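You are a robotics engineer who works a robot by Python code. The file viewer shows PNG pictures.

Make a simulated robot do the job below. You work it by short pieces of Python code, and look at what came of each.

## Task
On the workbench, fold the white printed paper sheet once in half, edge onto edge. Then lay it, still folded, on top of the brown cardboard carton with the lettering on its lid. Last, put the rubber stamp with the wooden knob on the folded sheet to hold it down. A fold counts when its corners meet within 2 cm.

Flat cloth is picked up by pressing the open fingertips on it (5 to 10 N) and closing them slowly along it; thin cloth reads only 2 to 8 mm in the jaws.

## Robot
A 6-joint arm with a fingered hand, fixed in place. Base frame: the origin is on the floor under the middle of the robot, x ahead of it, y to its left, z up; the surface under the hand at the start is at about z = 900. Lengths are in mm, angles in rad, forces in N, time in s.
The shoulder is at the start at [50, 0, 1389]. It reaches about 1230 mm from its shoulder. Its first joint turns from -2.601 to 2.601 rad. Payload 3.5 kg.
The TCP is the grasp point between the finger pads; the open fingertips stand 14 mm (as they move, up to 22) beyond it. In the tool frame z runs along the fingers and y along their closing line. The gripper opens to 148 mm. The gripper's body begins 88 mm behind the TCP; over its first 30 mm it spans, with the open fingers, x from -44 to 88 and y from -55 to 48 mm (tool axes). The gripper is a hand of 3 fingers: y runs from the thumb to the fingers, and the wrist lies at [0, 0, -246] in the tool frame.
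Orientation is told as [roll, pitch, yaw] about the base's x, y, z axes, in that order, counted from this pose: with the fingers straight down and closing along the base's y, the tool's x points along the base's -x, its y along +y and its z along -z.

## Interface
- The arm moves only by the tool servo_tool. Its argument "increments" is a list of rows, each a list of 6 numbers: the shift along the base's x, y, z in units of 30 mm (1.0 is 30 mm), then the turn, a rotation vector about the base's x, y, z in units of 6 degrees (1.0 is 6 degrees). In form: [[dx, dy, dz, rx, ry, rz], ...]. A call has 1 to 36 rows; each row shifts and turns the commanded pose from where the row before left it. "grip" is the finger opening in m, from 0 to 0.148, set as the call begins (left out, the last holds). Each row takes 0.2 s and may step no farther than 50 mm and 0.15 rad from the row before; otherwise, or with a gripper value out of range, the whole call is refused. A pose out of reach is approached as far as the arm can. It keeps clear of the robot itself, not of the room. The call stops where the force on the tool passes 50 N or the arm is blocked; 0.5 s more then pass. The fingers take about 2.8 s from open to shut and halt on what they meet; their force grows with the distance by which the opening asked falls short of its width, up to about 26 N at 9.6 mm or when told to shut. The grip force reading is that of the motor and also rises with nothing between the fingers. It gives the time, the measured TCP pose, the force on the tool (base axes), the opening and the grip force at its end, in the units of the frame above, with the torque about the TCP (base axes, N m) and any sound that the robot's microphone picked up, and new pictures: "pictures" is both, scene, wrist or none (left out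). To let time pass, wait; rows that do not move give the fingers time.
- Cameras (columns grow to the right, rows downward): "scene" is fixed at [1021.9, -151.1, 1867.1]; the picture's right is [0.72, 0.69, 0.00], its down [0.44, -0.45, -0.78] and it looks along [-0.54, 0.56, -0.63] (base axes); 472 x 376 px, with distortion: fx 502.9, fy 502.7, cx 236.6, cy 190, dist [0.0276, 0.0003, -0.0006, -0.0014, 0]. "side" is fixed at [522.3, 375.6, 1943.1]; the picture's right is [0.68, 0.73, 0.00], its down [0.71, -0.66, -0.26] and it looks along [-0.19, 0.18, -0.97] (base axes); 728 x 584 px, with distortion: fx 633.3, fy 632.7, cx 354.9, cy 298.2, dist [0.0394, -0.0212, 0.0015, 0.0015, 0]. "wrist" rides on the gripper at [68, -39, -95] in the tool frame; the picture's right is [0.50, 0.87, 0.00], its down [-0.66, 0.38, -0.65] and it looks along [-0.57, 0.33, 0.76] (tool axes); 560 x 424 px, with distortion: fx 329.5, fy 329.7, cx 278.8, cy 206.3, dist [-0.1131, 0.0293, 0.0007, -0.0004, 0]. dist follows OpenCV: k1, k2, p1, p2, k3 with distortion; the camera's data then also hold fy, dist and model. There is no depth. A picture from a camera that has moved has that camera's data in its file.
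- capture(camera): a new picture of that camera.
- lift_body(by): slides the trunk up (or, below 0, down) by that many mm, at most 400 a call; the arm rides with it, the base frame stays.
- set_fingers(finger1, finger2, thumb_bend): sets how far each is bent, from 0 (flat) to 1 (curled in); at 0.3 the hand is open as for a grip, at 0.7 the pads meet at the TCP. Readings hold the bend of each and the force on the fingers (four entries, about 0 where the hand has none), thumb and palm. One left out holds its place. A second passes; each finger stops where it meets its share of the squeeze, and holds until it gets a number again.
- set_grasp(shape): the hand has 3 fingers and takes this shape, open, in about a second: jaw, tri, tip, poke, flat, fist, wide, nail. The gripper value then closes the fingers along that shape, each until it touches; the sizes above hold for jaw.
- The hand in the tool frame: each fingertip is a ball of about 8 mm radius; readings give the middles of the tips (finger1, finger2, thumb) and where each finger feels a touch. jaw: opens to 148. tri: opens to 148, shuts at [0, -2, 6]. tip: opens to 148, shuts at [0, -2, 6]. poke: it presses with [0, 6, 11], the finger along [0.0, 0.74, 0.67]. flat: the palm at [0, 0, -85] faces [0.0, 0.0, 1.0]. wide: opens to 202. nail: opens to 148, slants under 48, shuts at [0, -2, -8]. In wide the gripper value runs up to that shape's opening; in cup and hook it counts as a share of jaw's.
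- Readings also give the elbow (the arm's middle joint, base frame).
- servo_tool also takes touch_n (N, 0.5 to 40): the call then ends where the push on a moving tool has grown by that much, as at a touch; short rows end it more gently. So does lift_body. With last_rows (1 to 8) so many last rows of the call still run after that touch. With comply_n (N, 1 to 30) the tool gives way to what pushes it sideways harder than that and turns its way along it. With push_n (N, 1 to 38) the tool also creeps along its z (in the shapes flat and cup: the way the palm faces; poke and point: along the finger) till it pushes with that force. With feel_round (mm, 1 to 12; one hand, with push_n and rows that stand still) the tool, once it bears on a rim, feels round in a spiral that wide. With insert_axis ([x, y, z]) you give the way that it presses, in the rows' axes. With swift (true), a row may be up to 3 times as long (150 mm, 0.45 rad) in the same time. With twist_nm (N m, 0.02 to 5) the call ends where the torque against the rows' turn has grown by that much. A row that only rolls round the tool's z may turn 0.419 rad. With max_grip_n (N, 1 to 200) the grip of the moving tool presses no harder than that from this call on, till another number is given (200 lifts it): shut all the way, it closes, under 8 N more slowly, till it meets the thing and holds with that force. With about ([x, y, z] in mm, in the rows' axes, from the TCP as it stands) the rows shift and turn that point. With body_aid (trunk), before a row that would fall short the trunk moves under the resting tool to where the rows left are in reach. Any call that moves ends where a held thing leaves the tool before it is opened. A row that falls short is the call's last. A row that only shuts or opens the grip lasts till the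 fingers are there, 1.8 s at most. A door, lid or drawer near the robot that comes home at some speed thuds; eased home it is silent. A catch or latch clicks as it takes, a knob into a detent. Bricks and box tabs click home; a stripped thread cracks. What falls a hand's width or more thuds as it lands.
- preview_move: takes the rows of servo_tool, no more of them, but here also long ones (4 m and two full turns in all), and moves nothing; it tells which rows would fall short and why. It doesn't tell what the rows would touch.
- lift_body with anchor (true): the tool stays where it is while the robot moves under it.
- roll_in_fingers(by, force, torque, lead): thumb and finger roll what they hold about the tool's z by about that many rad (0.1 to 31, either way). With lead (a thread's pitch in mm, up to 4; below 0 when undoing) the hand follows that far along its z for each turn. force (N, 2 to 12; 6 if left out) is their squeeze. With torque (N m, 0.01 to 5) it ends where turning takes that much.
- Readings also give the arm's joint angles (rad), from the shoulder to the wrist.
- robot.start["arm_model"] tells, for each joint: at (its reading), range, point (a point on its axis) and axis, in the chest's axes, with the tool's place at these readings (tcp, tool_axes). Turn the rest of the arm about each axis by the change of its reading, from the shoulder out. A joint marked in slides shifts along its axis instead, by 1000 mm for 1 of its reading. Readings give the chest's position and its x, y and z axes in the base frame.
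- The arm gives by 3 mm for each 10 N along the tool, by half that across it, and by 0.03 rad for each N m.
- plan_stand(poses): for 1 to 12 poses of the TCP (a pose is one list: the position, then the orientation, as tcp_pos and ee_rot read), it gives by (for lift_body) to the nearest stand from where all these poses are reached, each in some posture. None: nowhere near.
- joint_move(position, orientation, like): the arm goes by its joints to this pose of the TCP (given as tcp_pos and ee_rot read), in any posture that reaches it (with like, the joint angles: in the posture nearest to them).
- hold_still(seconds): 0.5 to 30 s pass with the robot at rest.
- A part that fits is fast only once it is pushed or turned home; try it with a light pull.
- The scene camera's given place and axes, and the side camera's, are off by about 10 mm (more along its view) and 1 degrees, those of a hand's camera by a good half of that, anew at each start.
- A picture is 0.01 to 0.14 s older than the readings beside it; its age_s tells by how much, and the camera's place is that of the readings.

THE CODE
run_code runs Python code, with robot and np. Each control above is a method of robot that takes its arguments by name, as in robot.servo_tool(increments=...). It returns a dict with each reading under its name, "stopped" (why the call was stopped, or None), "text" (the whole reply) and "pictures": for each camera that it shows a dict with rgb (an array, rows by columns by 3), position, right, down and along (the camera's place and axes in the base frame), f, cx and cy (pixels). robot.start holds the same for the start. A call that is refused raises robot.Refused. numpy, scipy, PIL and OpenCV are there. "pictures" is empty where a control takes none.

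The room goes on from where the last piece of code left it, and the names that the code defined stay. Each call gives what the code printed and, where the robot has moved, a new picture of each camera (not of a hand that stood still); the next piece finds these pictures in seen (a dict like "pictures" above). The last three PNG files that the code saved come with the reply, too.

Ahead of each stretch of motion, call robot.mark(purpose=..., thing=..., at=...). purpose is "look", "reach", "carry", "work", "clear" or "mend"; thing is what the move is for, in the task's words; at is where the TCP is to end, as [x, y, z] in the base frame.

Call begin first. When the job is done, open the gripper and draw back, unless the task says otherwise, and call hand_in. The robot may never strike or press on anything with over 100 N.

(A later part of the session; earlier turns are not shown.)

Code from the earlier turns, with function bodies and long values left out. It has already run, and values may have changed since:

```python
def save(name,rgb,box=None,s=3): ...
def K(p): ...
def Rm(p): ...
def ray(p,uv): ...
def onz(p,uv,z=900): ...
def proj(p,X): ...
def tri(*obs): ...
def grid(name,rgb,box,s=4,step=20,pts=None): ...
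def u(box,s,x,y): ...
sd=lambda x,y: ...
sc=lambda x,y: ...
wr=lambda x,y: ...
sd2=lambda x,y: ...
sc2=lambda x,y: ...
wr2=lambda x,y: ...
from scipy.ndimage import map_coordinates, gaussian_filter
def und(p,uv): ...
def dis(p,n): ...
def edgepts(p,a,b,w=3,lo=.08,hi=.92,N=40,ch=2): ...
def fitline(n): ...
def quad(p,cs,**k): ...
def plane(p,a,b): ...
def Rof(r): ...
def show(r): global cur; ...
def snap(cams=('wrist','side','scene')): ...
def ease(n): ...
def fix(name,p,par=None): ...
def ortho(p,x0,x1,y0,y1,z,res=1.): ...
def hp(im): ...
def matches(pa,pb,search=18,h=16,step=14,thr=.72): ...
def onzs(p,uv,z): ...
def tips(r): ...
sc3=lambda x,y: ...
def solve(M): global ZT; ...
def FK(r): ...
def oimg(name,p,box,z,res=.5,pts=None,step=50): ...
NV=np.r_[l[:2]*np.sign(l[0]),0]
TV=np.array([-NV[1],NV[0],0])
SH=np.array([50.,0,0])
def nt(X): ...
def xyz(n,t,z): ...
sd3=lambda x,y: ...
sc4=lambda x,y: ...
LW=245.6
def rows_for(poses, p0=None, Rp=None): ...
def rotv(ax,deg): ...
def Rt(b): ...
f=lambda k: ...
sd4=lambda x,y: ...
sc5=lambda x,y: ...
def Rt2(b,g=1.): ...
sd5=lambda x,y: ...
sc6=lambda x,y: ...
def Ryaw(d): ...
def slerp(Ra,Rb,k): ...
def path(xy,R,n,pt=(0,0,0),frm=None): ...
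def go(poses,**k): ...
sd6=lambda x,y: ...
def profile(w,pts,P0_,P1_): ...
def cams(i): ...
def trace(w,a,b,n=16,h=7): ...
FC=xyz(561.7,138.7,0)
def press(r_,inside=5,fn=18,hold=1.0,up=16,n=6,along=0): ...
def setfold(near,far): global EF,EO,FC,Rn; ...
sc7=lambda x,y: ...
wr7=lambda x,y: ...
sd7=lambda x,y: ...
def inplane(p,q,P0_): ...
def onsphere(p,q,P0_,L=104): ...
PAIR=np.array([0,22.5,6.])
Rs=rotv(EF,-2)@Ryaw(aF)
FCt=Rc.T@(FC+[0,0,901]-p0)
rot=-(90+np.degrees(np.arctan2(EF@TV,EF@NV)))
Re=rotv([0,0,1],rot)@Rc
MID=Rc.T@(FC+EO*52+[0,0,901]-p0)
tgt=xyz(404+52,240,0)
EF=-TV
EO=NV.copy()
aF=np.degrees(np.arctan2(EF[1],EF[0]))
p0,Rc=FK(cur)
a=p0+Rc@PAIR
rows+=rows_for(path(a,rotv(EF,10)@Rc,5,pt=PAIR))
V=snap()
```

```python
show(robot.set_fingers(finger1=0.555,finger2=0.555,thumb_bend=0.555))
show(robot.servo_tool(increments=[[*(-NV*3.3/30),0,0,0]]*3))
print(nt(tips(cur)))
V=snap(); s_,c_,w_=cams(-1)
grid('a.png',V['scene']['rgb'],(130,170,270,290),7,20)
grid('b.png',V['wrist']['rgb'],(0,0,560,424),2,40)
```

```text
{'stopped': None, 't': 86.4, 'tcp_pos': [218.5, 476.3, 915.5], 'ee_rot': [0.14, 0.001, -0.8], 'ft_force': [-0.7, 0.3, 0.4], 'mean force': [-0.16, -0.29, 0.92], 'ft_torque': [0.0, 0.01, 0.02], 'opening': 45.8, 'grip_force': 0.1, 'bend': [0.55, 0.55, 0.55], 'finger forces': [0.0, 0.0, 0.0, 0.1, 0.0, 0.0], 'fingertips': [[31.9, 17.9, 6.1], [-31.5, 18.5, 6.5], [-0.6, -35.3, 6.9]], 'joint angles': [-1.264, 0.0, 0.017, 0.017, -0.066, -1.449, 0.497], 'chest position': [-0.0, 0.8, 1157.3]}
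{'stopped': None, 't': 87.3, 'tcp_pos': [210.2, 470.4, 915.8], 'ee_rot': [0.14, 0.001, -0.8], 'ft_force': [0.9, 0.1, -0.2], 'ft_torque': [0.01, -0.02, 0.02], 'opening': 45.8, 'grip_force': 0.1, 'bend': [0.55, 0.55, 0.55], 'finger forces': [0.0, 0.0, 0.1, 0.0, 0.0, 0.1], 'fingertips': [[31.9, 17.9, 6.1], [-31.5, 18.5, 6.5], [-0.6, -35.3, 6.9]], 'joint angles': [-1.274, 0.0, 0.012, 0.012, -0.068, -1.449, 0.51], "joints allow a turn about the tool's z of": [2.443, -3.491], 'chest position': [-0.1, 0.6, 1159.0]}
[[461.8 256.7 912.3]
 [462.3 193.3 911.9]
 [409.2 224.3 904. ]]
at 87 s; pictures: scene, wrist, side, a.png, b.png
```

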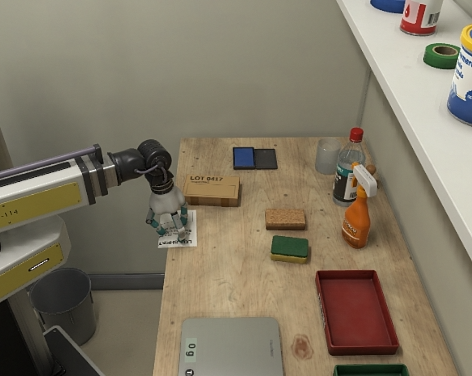

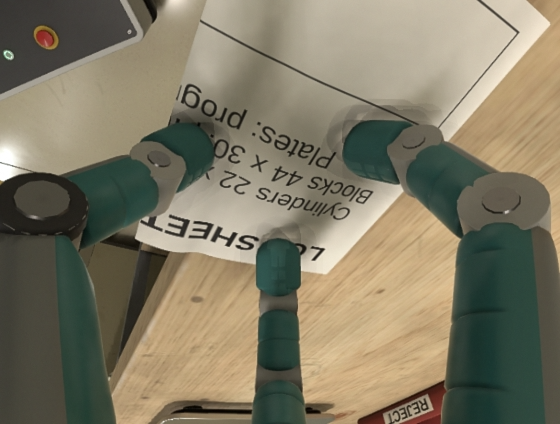

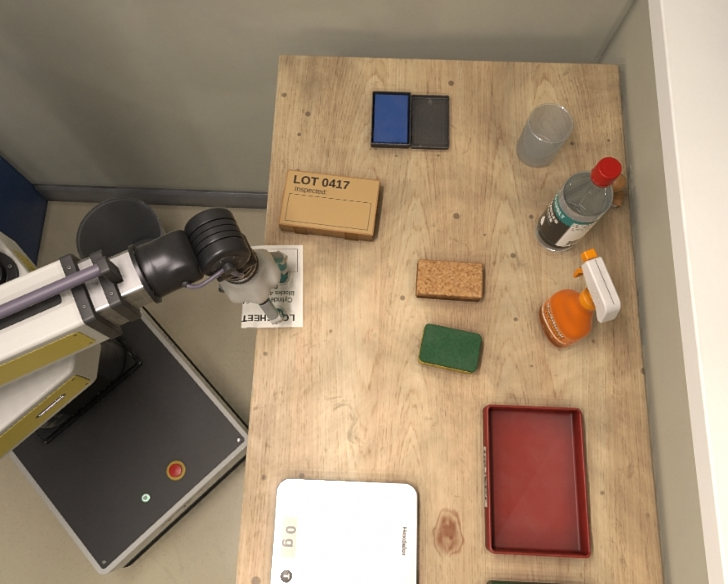

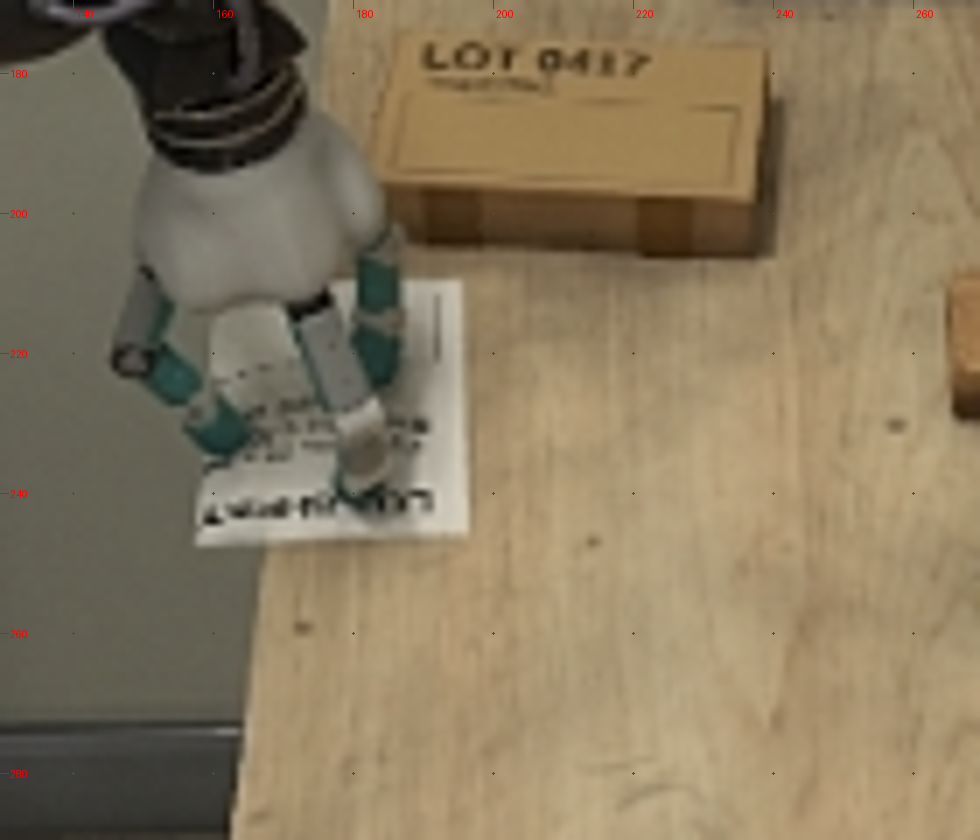

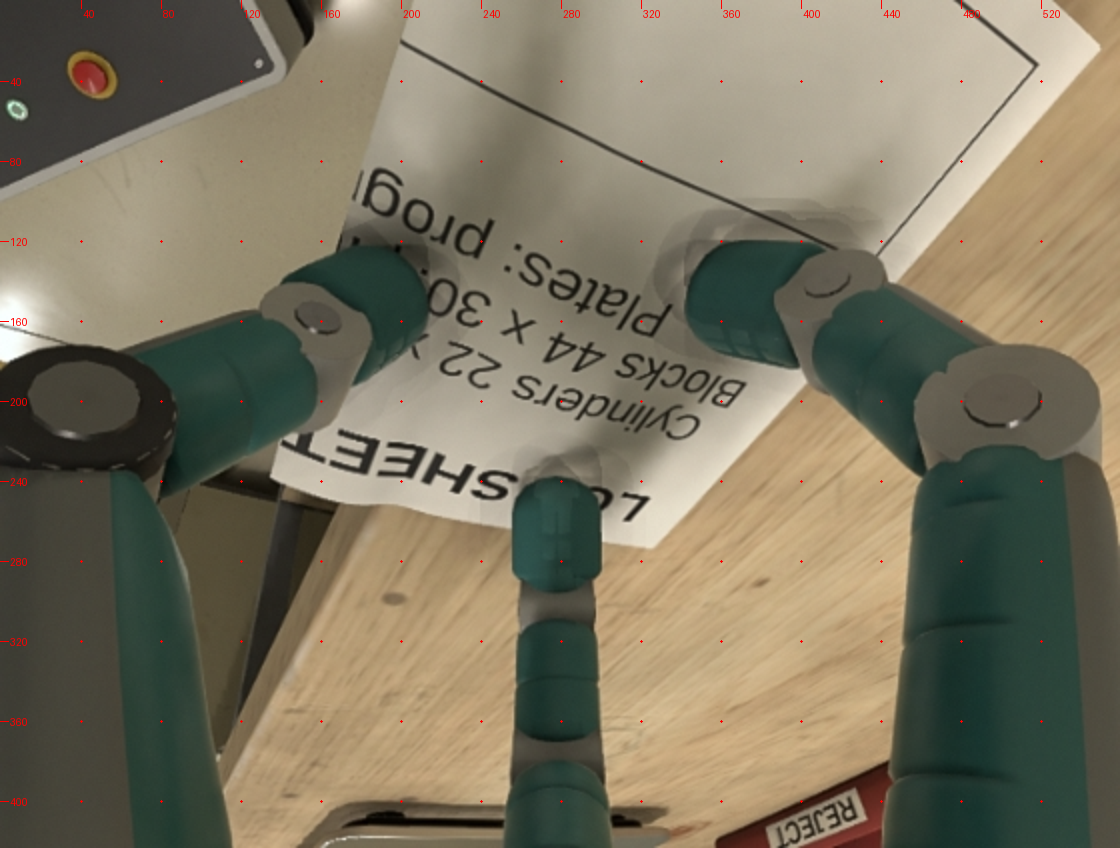

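```python
PAIR=np.array([0,18.2,6.3]); p0,Rc=FK(cur); a=p0+Rc@PAIR
go(path(a,rotv(EF,4)@Rc,2,pt=PAIR))
show(robot.lift_body(by=-10,touch_n=3))
print(nt(tips(cur)))
V=snap(); s_,c_,w_=cams(-1)
grid('a.png',V['scene']['rgb'],(130,190,220,270),11,20)
grid('b.png',V['wrist']['rgb'],(0,0,560,424),2,40)
```

```text
{'stopped': None, 't': 88.2, 'tcp_pos': [211.0, 470.8, 917.0], 'ee_rot': [0.211, 0.0, -0.802], 'ft_force': [0.4, 0.0, 0.1], 'ft_torque': [-0.01, 0.01, -0.03], 'opening': 45.8, 'grip_force': 0.0, 'bend': [0.55, 0.55, 0.55], 'finger forces': [0.2, 0.0, 0.1, 0.0, 0.0, 0.0], 'fingertips': [[31.9, 17.9, 6.1], [-31.5, 18.5, 6.5], [-0.6, -35.3, 6.9]], 'joint angles': [-1.295, 0.0, 0.005, 0.005, -0.106, -1.389, 0.534], "joints allow a turn about the tool's z of": [2.443, -3.491], 'chest position': [-0.1, 1.3, 1158.7]}
{'stopped': 'the force on the tool changed by as much as was asked; the commanded pose is now the measured one', 't': 89.4, 'tcp_pos': [211.0, 469.9, 912.2], 'ee_rot': [0.212, 0.0, -0.802], 'ft_force': [-0.9, -1.2, 5.2], 'ft_torque': [0.02, -0.03, -0.03], 'opening': 46.7, 'grip_force': 2.0, 'bend': [0.55, 0.55, 0.55], 'finger forces': [2.5, 2.3, 0.0, 0.0, 0.0, 0.0], 'fingertips': [[31.9, 17.9, 6.1], [-31.5, 18.5, 6.5], [-0.6, -35.3, 6.9]], 'touch': [[33.1, 14.2, 14.2], [-33.1, 13.8, 14.8], None], 'joint angles': [-1.293, 0.0, 0.005, 0.005, -0.106, -1.389, 0.532], 'chest position': [-0.8, 0.2, 1152.6]}
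[[462.3 255.7 910. ]
 [462.7 192.3 909.7]
 [410.3 223.5 898. ]]
at 89 s; pictures: scene, wrist, side, a.png, b.png
```

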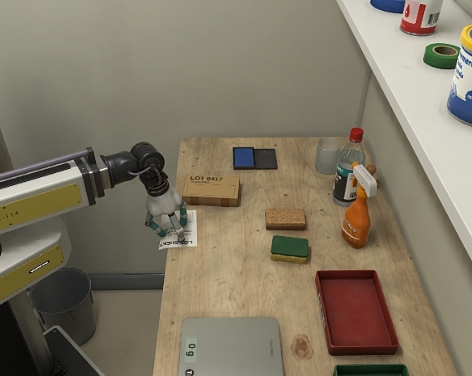

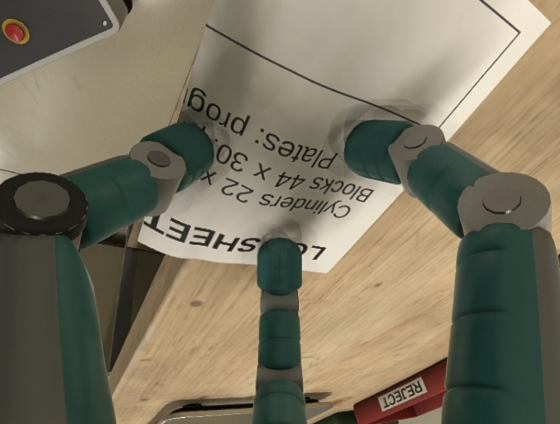

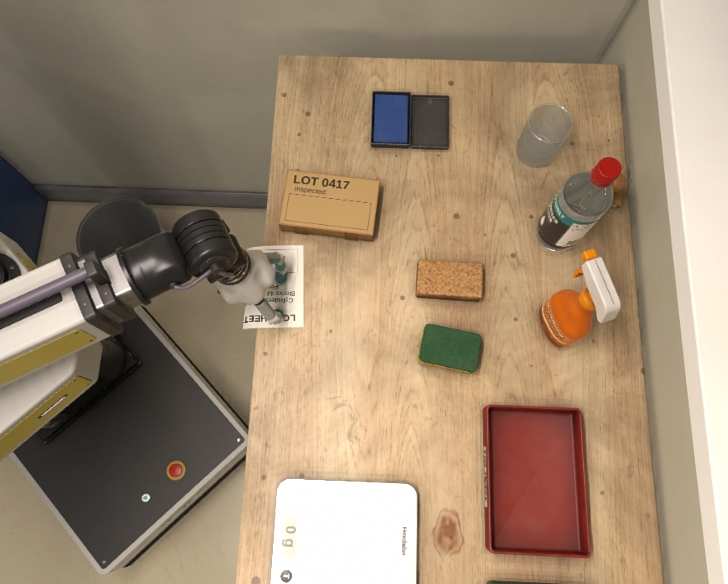

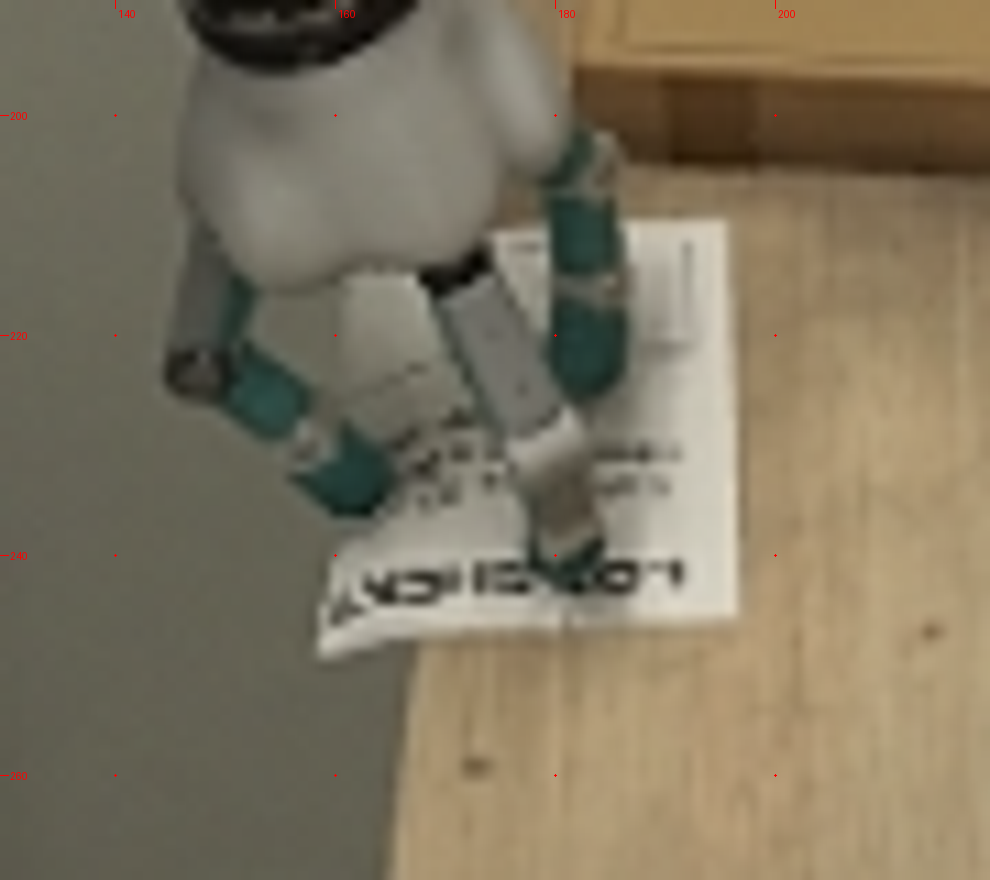

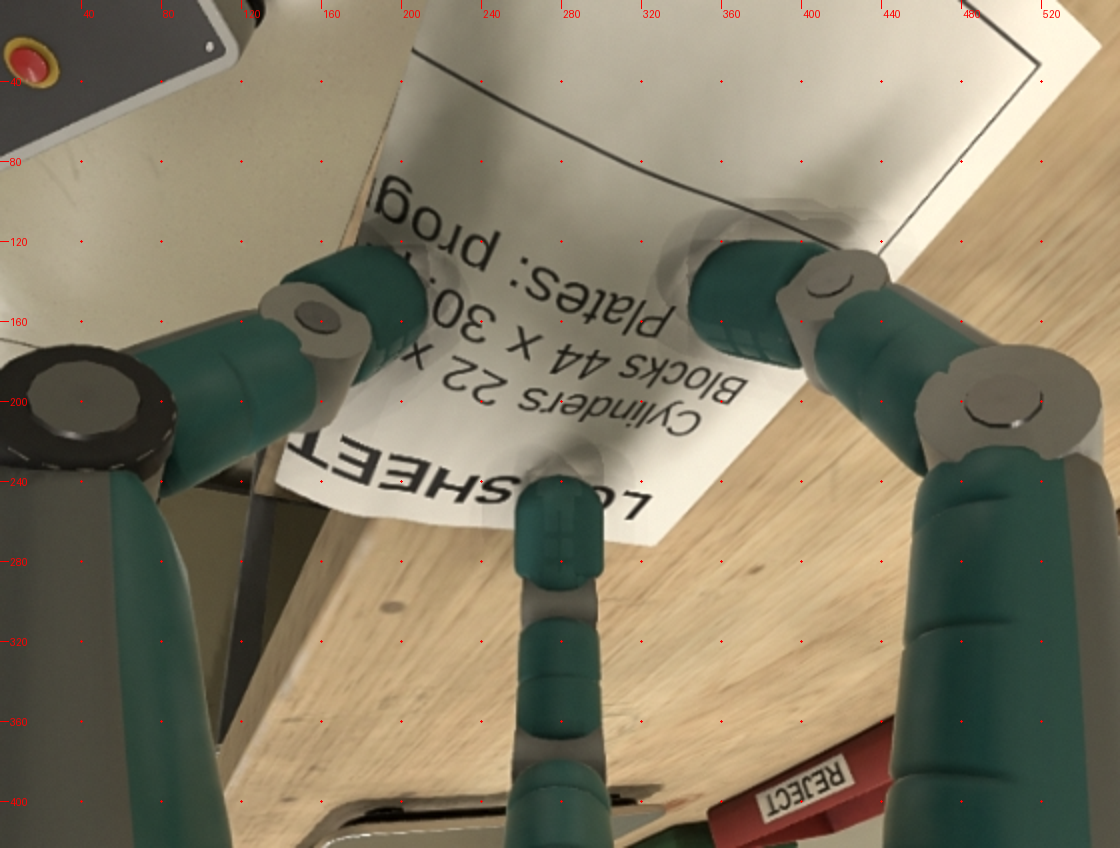

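```python
ff=tri((c_,u((130,190),11,318,660)),(w_,(137.5,242)))[0]; print(nt(ff))
print(profile(w_,[(137.5,242),(155,251),(175,257),(200,260),(230,262.5),(326,272.5)],ff.copy(),ff+NV*100))
show(robot.hold_still(seconds=1.0))
robot.mark(purpose='clear',thing='white printed paper sheet',at=[211,470,957])
show(robot.lift_body(by=45))
snap(); V=snap(); s_,c_,w_=cams(-1)
grid('a.png',V['scene']['rgb'],(130,190,220,270),11,20)
grid('b.png',V['wrist']['rgb'],(0,0,560,424),2,40)
grid('c.png',V['side']['rgb'],(220,220,330,340),8,20)
```

```text
[406.  167.3 895.4]
[[ -0.8  -4.5]
 [  7.3  -1.1]
 [ 16.7   0.4]
 [ 28.8  -0.1]
 [ 44.7  -1.4]
 [107.6  -4.7]]
{'stopped': None, 't': 90.4, 'tcp_pos': [210.9, 470.2, 911.9], 'ee_rot': [0.211, 0.0, -0.802], 'ft_force': [-0.6, -1.7, 0.7], 'mean force': [0.54, -0.24, 2.66], 'ft_torque': [0.03, 0.02, 0.02], 'opening': 46.7, 'grip_force': 0.1, 'bend': [0.55, 0.55, 0.55], 'finger forces': [0.4, 0.0, 0.0, 0.0, 0.0, 0.0], 'fingertips': [[31.9, 17.9, 6.1], [-30.6, 17.6, 5.1], [-0.6, -35.3, 6.9]], 'touch': [[33.6, 14.0, 15.8], None, None], 'joint angles': [-1.292, 0.0, 0.005, 0.005, -0.105, -1.389, 0.532], 'chest position': [-0.7, 0.5, 1152.6]}
{'stopped': 'the held thing left the tool; the commanded pose is now the measured one', 't': 91.6, 'tcp_pos': [210.5, 470.3, 946.3], 'ee_rot': [0.211, 0.0, -0.802], 'ft_force': [0.6, -1.0, 0.8], 'ft_torque': [0.02, 0.0, 0.01], 'opening': 45.6, 'grip_force': 0.1, 'bend': [0.55, 0.55, 0.55], 'finger forces': [0.0, 0.0, 0.0, 0.0, 0.0, 0.1], 'fingertips': [[30.3, 17.3, 5.7], [-31.2, 17.9, 6.5], [-0.6, -35.3, 6.9]], 'joint angles': [-1.293, 0.0, 0.005, 0.005, -0.106, -1.391, 0.532], 'chest position': [0.0, -0.0, 1186.2]}
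at 92 s; pictures: scene, wrist, side, a.png, b.png, c.png
```

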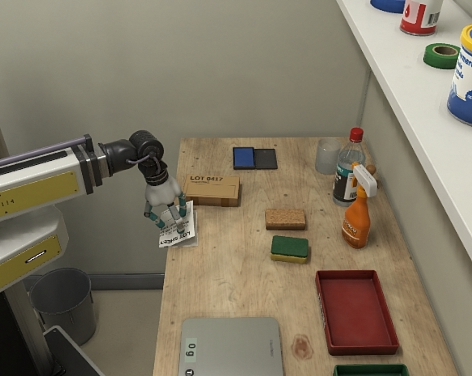

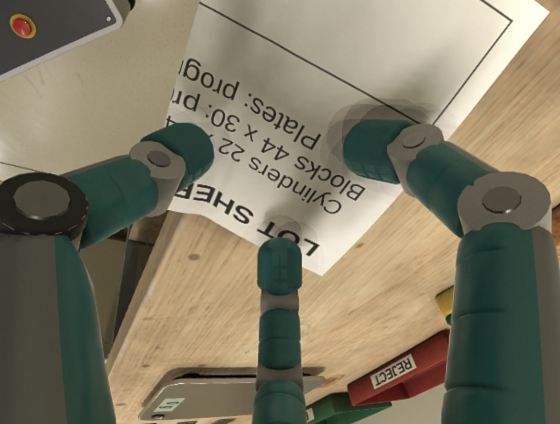

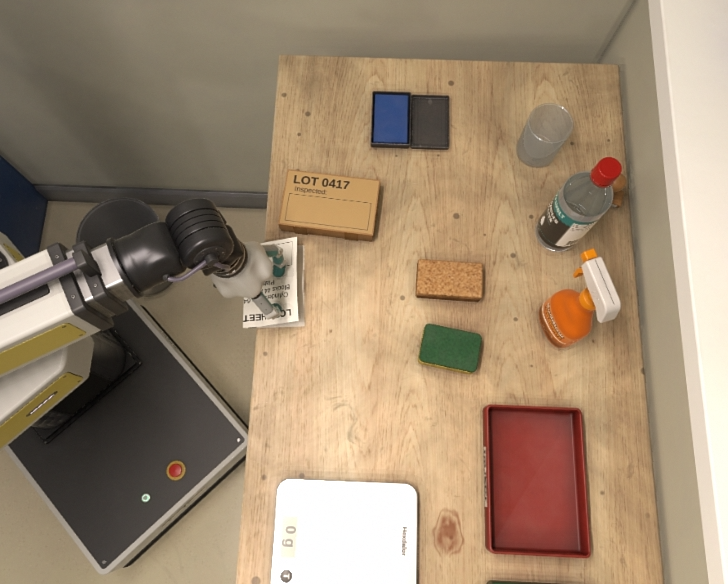

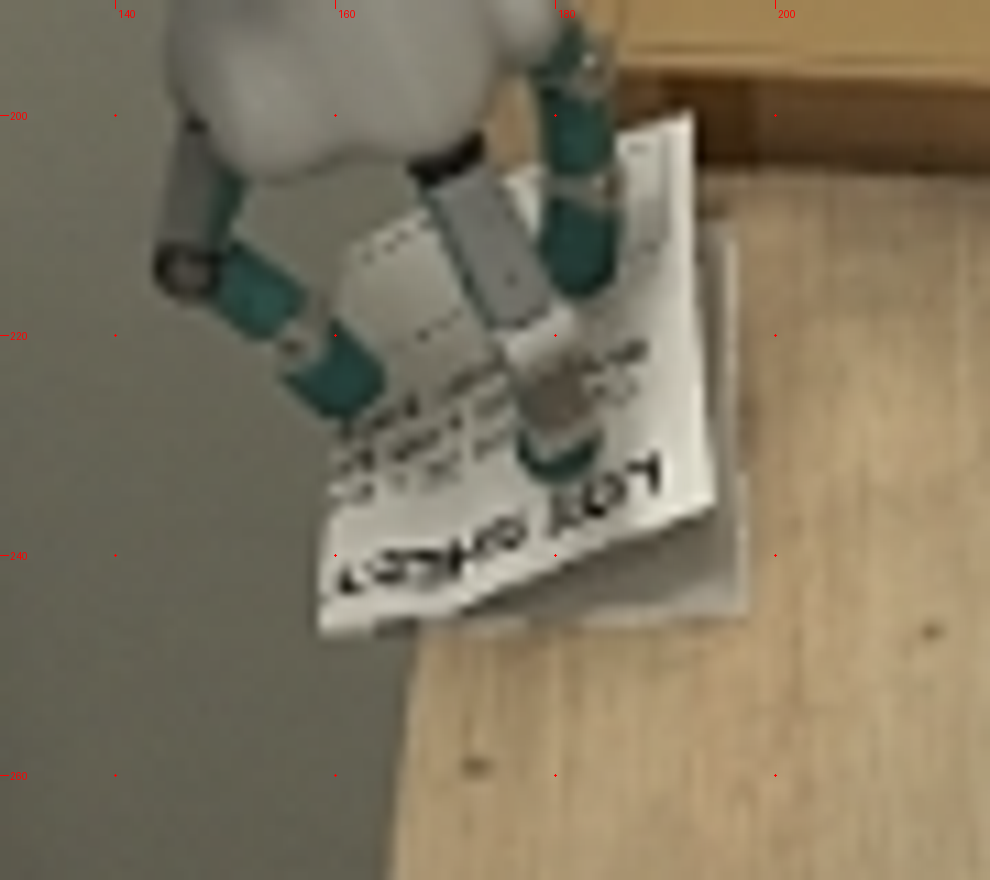

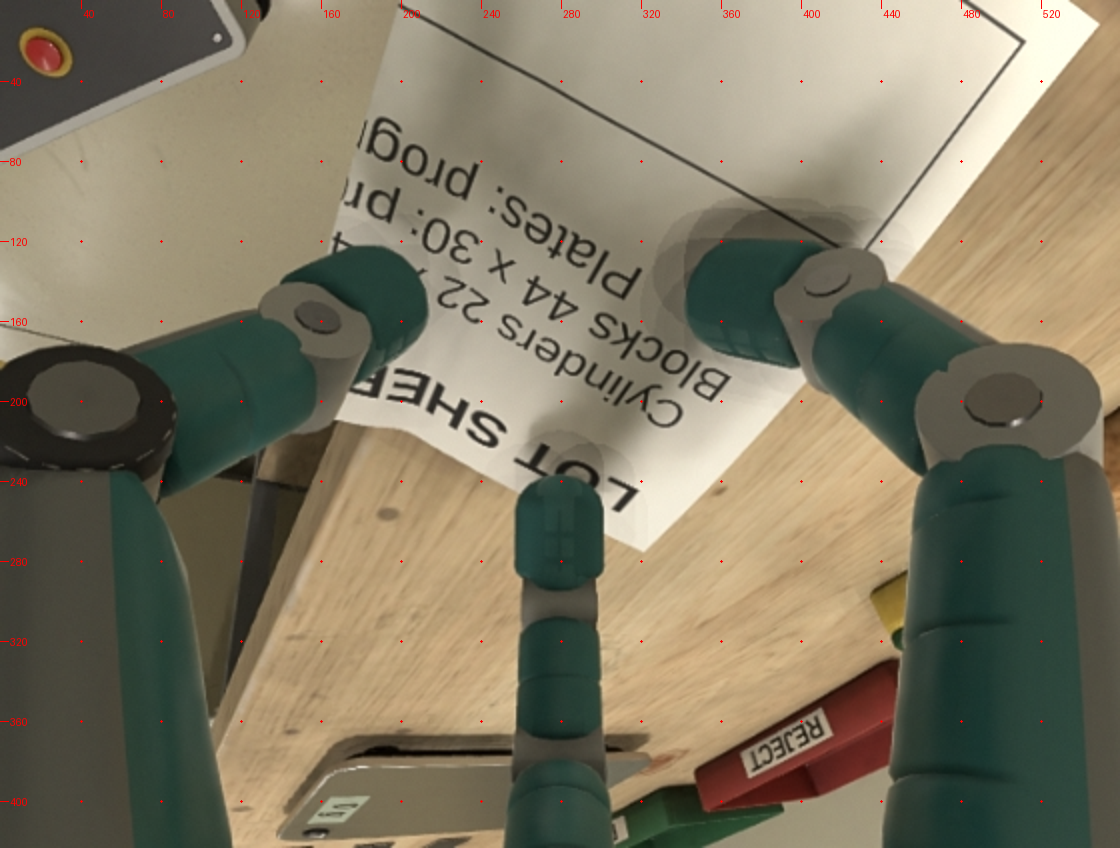

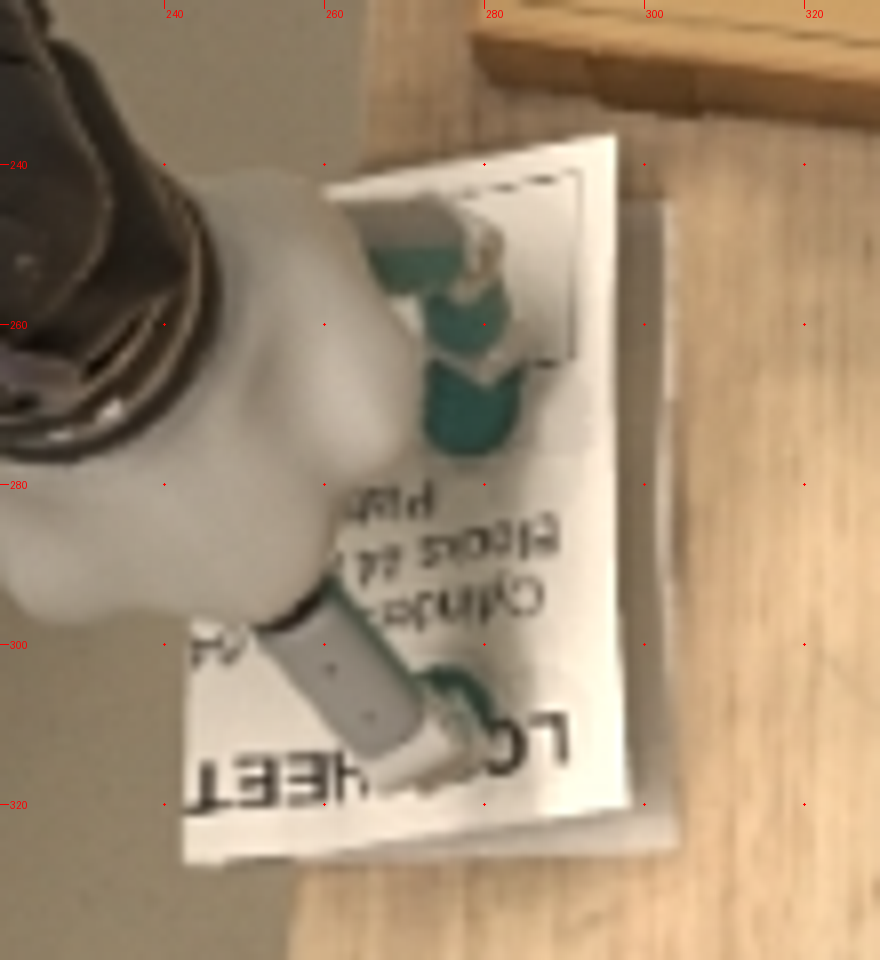

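```python
sc8=lambda x,y:u((130,190),11,x,y); sd8=lambda x,y:u((220,220),8,x,y)
ff=tri((c_,sc8(319,634)),(s_,sd8(183,864)))[0]; cf=tri((c_,sc8(716,502)),(s_,sd8(631,807)),(w_,(321.5,275.5)))[0]
cn=tri((c_,sc8(692,108)),(s_,sd8(616,134)),(w_,(549.5,10.5)))[0]
print('fold far',nt(ff),'top far',nt(cf),'top near',nt(cn),'low far',nt(tri((c_,sc8(746,611)),(s_,sd8(680,848)))[0]),'low near',nt(tri((c_,sc8(737,225)),(s_,sd8(677,201)))[0]))
g=np.asarray(w_['rgb']).astype(float); b=g[:,:,2]/g[:,:,0]
pts=[]
for x in list(range(172,256,4))+list(range(304,320,4)):
    y0=int(np.interp(x,[168,203,256,321],[211,215.5,243,275])); col=b[y0-6:y0+7,x]; dv=-np.diff(gaussian_filter(col,.7)); k=dv.argmax(); ww=np.clip(dv-dv[k]*.4,0,None); pts.append((x,y0-6+.5+(ww*np.arange(12)).sum()/ww.sum()))
pr=profile(w_,pts,ff.copy(),cf.copy()); print(np.round(pr,1).T)
grid('a.png',V['wrist']['rgb'],(150,170,340,290),6,20,pts=pts)
```

```text
fold far [407.5 169.8 901.9] top far [504.2 176.2 938.2] top near [492.4 322.8 938.5] low far [511.2 177.5 900.4] low near [502.7 324.4 897.7]
[[13.8 15.8 17.9 19.9 22.  24.1 26.2 28.4 30.5 32.7 34.8 36.9 39.  41.2
  43.3 45.4 47.6 49.7 51.9 54.  56.2 85.1 87.4 89.7 92. ]
 [ 8.4  8.5  8.6  8.4  8.3  7.9  7.6  7.6  8.3  9.3 10.5 11.7 13.  14.1
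  15.3 16.3 17.5 18.7 19.6 20.7 21.7 34.3 35.2 36.2 37.3]]
at 92 s; pictures: a.png
```

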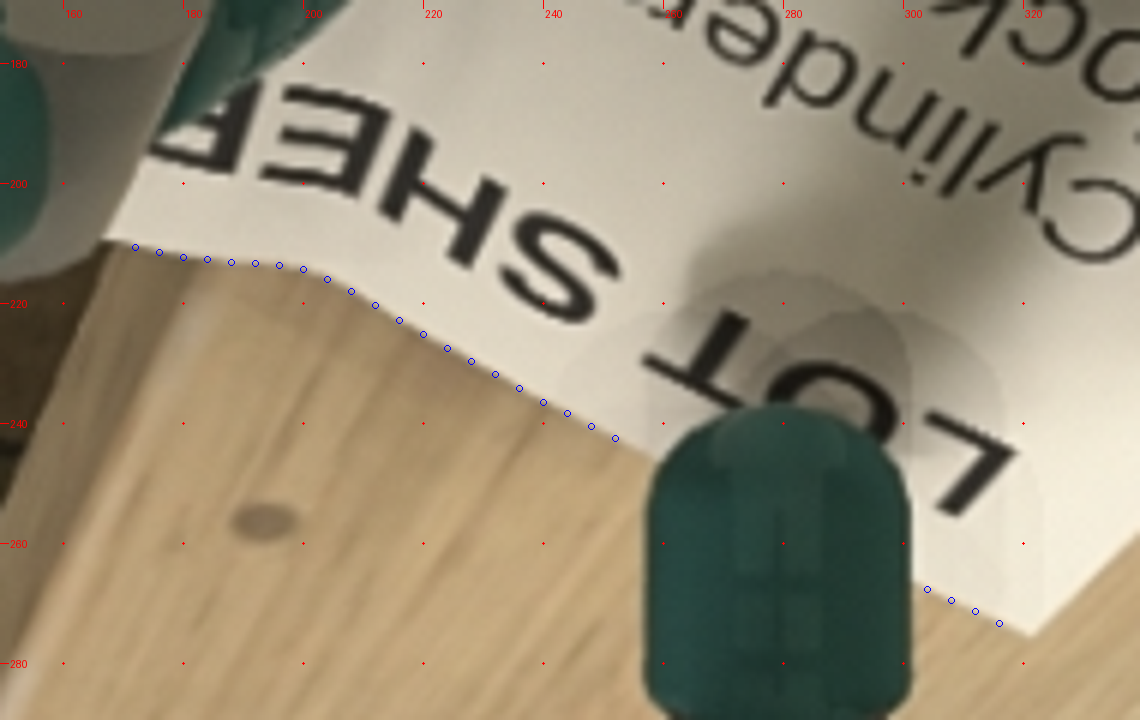

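```python
line=[(199,2),(270,42),(340,80),(415,121)]
g=np.asarray(w_['rgb']).astype(float).mean(2); pts=[]
for x in range(212,412,12):
    y0=int(round(np.interp(x,[p[0] for p in line],[p[1] for p in line]))); col=g[y0-5:y0+6,x]; wg=np.clip(np.median(col)-col-10,0,None); pts.append((x,y0-5+(wg*np.arange(11)).sum()/wg.sum()))
ef=(cn-cf)/np.linalg.norm(cn-cf); 
P0_=ff+ef*(148-49); 
for dz in (0,):
    P0_=onz(w_,(199,2),902); print(nt(P0_),(P0_-ff)@ef)
    eo=cf-ff; eo[2]=0; eo/=np.linalg.norm(eo)
    pr=profile(w_,pts,P0_.copy(),P0_+eo*100); dl=np.diff(pr,axis=0)
    print(np.c_[pr[1:],np.degrees(np.arctan2(dl[:,1],dl[:,0]))].T)
```

```text
[400.9 264.9 902. ] 95.37528536261665
[[ 8.7 12.9 17.  21.3 25.5 29.7 33.9 38.2 42.7 47.2 51.8 56.5 61.2 66.3
  71.2 76.5]
 [ 6.3  8.6 10.7 12.1 13.8 16.1 18.3 20.  21.5 23.1 24.6 26.3 28.  29.3
  31.1 32.7]
 [26.  29.2 25.9 19.1 20.8 29.3 27.5 22.4 18.2 19.2 17.8 20.4 19.5 14.8
  19.7 16.7]]
at 92 s; pictures: none, as the robot has not moved
```

```python
aN=np.degrees(np.arctan2(NV[1],NV[0]))
def Rgrip(h,beta,A=65.,roll=0.):
    hb=aN+h; ax=[np.sin(np.radians(hb)),-np.cos(np.radians(hb)),0]
    return rotv(ax,beta)@Ryaw(hb+A-180+roll)
PIN=np.array([3.5,-2.3,5.8])
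def wrist_of(X,R,pt=PIN): return X-R@pt-LW*R[:,2]
def info(X,R,pt=PIN):
    w=wrist_of(X,R,pt); r=(w-SH)[:2]; rad=np.linalg.norm(r); return nt(w),round(rad),round(np.degrees(np.arccos(R[:2,2]@r/rad)))
def polar_path(X,R,n,pt=PIN,frm=None,bulge=0):
    p0,Rc=FK(cur) if frm is None else frm
    w0=(p0-LW*Rc[:,2]-SH)[:2]; w1=(wrist_of(X,R,pt)-SH)[:2]
    r0,r1=np.linalg.norm(w0),np.linalg.norm(w1); a0,a1=np.arctan2(w0[1],w0[0]),np.arctan2(w1[1],w1[0]); out=[]
    for k in np.cumsum(ease(n)):
        r=r0+(r1-r0)*k+bulge*np.sin(np.pi*k); a=a0+(a1-a0)*k
        out.append((SH[:2]+r*np.array([np.cos(a),np.sin(a)]),np.array([0,0,-LW]),slerp(Rc,R,k)))
    return out
H0=-41; RG=Rgrip(H0,70); hv=rotv([0,0,1],H0)@NV
XG=xyz(415,246,902.5); XP=XG-hv*48
print(info(XG,RG),info(XP,RG),info(xyz(541,326,939),Rgrip(H0+81,54)))
P=polar_path(XP,RG,20,bulge=12); rows=rows_for(P)
print(np.abs(np.array(rows)).max(0)); print(robot.preview_move(increments=rows)['text'])
p=FK(cur)[0].copy()
for r_ in rows: p+=np.array(r_[:3])*30; print(nt(p).round(),end=' ')
print('\ntable edge by wrist cam',nt(onzs(w_,[(165,248),(135,305),(110,352)],900)))
print('fold',nt(onzs(w_,[(199,2),(185,45),(171,100)],902)))
```

```text
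(array([234.1, 397.7, 989.1]), 462, 100) (array([197.9, 429.2, 989.1]), 473, 105) (array([ 388.1,  192.3, 1087.3]), 433, 38)
[0.3 0.4 0.4 0.4 0.5 0.6]
every row is in reach
fingertips at the last pose, as now bent (base frame): [[136.0, 480.0, 1127.0], [131.0, 423.0, 1103.0], [116.0, 472.0, 1070.0]]
[447. 229. 948.] [452. 236. 950.] [458. 243. 953.] [464. 251. 957.] [469. 259. 962.] [474. 266. 969.] [477. 273. 976.] [479. 280. 985.] [478. 285. 995.] [ 474.  288. 1006.] [ 469.  291. 1017.] [ 461.  292. 1029.] [ 451.  292. 1041.] [ 440.  291. 1052.] [ 427.  289. 1063.] [ 415.  287. 1074.] [ 402.  284. 1083.] [ 390.  282. 1091.] [ 380.  280. 1098.] [ 372.  278. 1102.] 
table edge by wrist cam [[428.8 129.2 900. ]
 [426.1  55.6 900. ]
 [422.  -37.6 900. ]]
fold [[400.9 264.9 902. ]
 [401.6 249.1 902. ]
 [403.8 226.  902. ]]
at 92 s; pictures: scene, wrist, side
```

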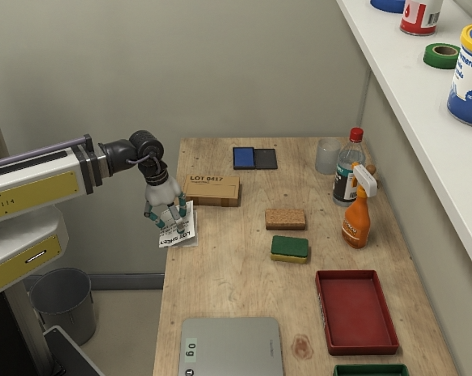

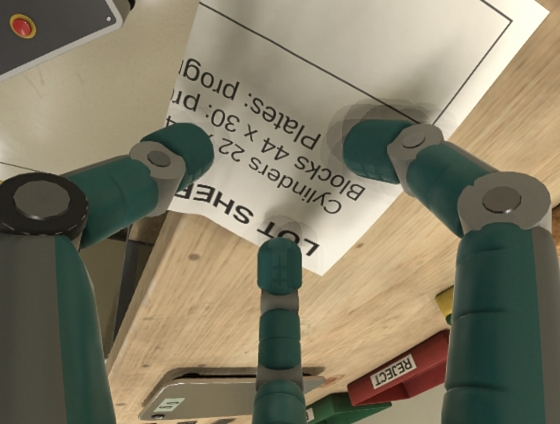

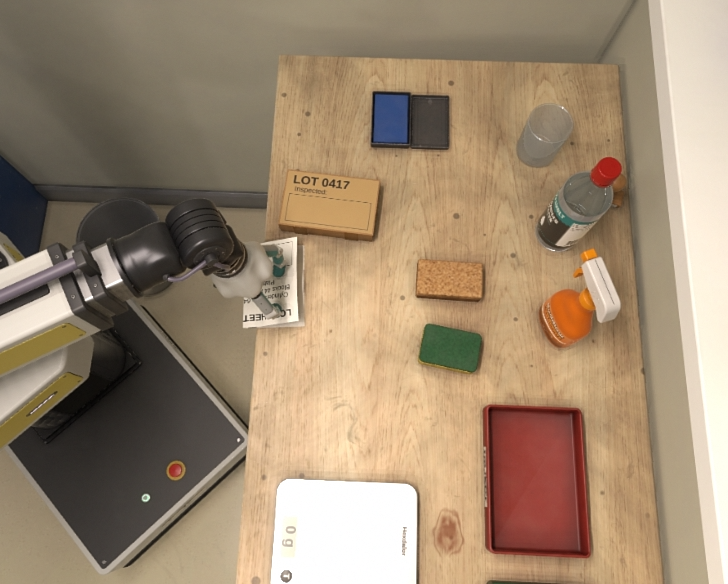

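```python
H0=-39; RG=Rgrip(H0,70); hv=rotv([0,0,1],H0)@NV
XG=xyz(415,246,902.5); XP=XG-hv*48
print(info(XG,RG),info(XP,RG),info(xyz(546,326,939),Rgrip(H0+81,50)))
def polar2(X,R,n,pt=PIN,lead=0.,bulge=0):
    p0,Rc=FK(cur)
    w0=(p0-LW*Rc[:,2]-SH)[:2]; w1=(wrist_of(X,R,pt)-SH)[:2]
    r0,r1=np.linalg.norm(w0),np.linalg.norm(w1); a0,a1=np.arctan2(w0[1],w0[0]),np.arctan2(w1[1],w1[0]); out=[]
    for k in np.cumsum(ease(n)):
        ka=k+lead*k*(1-k); r=r0+(r1-r0)*k*k+bulge*np.sin(np.pi*k); a=a0+(a1-a0)*ka
        out.append((SH[:2]+r*np.array([np.cos(a),np.sin(a)]),np.array([0,0,-LW]),slerp(Rc,R,k)))
    return out
def track(P,pts):
    p0,Rc=FK(cur); zw=p0[2]-LW*Rc[2,2]
    return [np.array([np.r_[np.array(xy[:2])-(R@pt)[:2],zw+LW*R[2,2]]+R@np.array(q,float) for q in pts]) for xy,pt,R in P]
P=polar2(XP,RG,20,lead=.35)
for T in track(P,[[33,19,6],[-86,49,-3],[0,-30,6],[80,-46,-90]])[:10]:
    T=nt(T); print(T.round().ravel(),(T[:,2]-9-(902+.39*(np.clip(T[:,0],403,500)-403))).round())
```

```text
(array([229. , 391.3, 989.1]), 453, 98) (array([191.7, 421.5, 989.1]), 463, 104) (array([ 405.9,  194.3, 1101.1]), 450, 43)
[ 466.  263.  946.  489.  144.  962.  417.  232.  935.  381.  313. 1024.] [ 11.  18.  18. 113.]
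[ 469.  271.  949.  488.  150.  966.  420.  240.  936.  383.  323. 1024.] [ 13.  22.  19. 113.]
[ 472.  279.  953.  486.  158.  971.  422.  250.  938.  385.  334. 1024.] [ 15.  28.  19. 113.]
[ 475.  287.  958.  483.  166.  977.  425.  261.  941.  387.  347. 1025.] [ 19.  35.  21. 114.]
[ 477.  295.  965.  478.  173.  984.  427.  271.  944.  389.  359. 1026.] [ 25.  44.  24. 115.]
[ 479.  302.  973.  472.  180.  992.  429.  281.  949.  391.  371. 1029.] [ 32.  54.  28. 118.]
[ 479.  307.  982.  465.  187. 1001.  430.  289.  955.  392.  382. 1032.] [ 41.  66.  34. 121.]
[ 479.  312.  992.  456.  192. 1011.  430.  296.  963.  393.  391. 1037.] [ 52.  79.  41. 126.]
[ 477.  314. 1004.  445.  196. 1021.  429.  301.  971.  393.  399. 1042.] [ 64.  94.  50. 131.]
[ 473.  315. 1017.  433.  200. 1032.  428.  305.  981.  392.  405. 1049.] [ 79. 109.  60. 138.]
at 92 s; pictures: none, as the robot has not moved
```

```python
robot.mark(purpose='reach',thing='white printed paper sheet',at=[float(v) for v in (XG-RG@PIN).round()])
go(P)
show(robot.set_fingers(finger1=0.54,finger2=0.42,thumb_bend=0.58))
dz=XP[2]-(FK(cur)[0]+FK(cur)[1]@PIN)[2]; print(dz)
show(robot.lift_body(by=round(dz+60,1)))
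print(nt(tips(cur)))
V=snap(); s_,c_,w_=cams(-1)
grid('a.png',V['scene']['rgb'],(90,150,230,280),7,20)
grid('b.png',V['wrist']['rgb'],(0,0,560,424),2,40)
grid('c.png',V['side']['rgb'],(140,160,330,340),5,20)
```

```text
{'stopped': None, 't': 96.1, 'tcp_pos': [122.5, 455.2, 1101.7], 'ee_rot': [1.186, 0.411, -1.636], 'ft_force': [0.3, -0.6, 0.3], 'ft_torque': [0.02, 0.01, -0.02], 'opening': 45.6, 'grip_force': 0.0, 'bend': [0.55, 0.55, 0.55], 'finger forces': [0.0, 0.0, 0.0, 0.0, 0.0, 0.0], 'fingertips': [[30.3, 17.3, 5.7], [-31.2, 17.9, 6.5], [-0.6, -35.3, 6.9]], 'joint angles': [-1.918, 0.0, 0.01, 0.01, -1.21, -1.808, 2.098], "joints allow a turn about the tool's z of": [0.873, -5.061], 'chest position': [0.2, 0.3, 1186.1]}
{'stopped': None, 't': 97.0, 'tcp_pos': [122.2, 455.4, 1101.8], 'ee_rot': [1.188, 0.411, -1.636], 'ft_force': [0.0, 0.9, 0.1], 'mean force': [-0.04, 0.13, -0.1], 'ft_torque': [0.01, -0.04, 0.0], 'opening': 45.1, 'grip_force': 0.1, 'bend': [0.54, 0.42, 0.56], 'finger forces': [0.1, 0.0, 0.0, 0.1, 0.0, 0.0], 'fingertips': [[32.0, 18.3, 6.0], [-51.9, 30.0, 5.9], [0.0, -32.3, 4.9]], 'joint angles': [-1.92, 0.0, 0.01, 0.01, -1.211, -1.81, 2.098], 'chest position': [0.1, 0.4, 1186.1]}
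-196.7565054847296
{'stopped': None, 't': 99.1, 'tcp_pos': [121.0, 455.4, 963.3], 'ee_rot': [1.188, 0.411, -1.636], 'ft_force': [-0.4, -0.7, 0.1], 'ft_torque': [0.01, -0.01, 0.02], 'opening': 45.2, 'grip_force': 0.0, 'bend': [0.54, 0.42, 0.56], 'finger forces': [0.0, 0.1, 0.1, 0.0, 0.0, 0.1], 'fingertips': [[32.0, 18.3, 6.0], [-51.9, 30.0, 5.9], [0.0, -32.3, 4.9]], 'joint angles': [-1.918, 0.0, 0.01, 0.01, -1.211, -1.808, 2.098], 'chest position': [-0.4, -0.5, 1049.0]}
[[394.6 282.9 989.6]
 [337.  225.3 966.1]
 [373.2 290.5 934.2]]
at 99 s; pictures: scene, wrist, side, a.png, b.png, c.png
```

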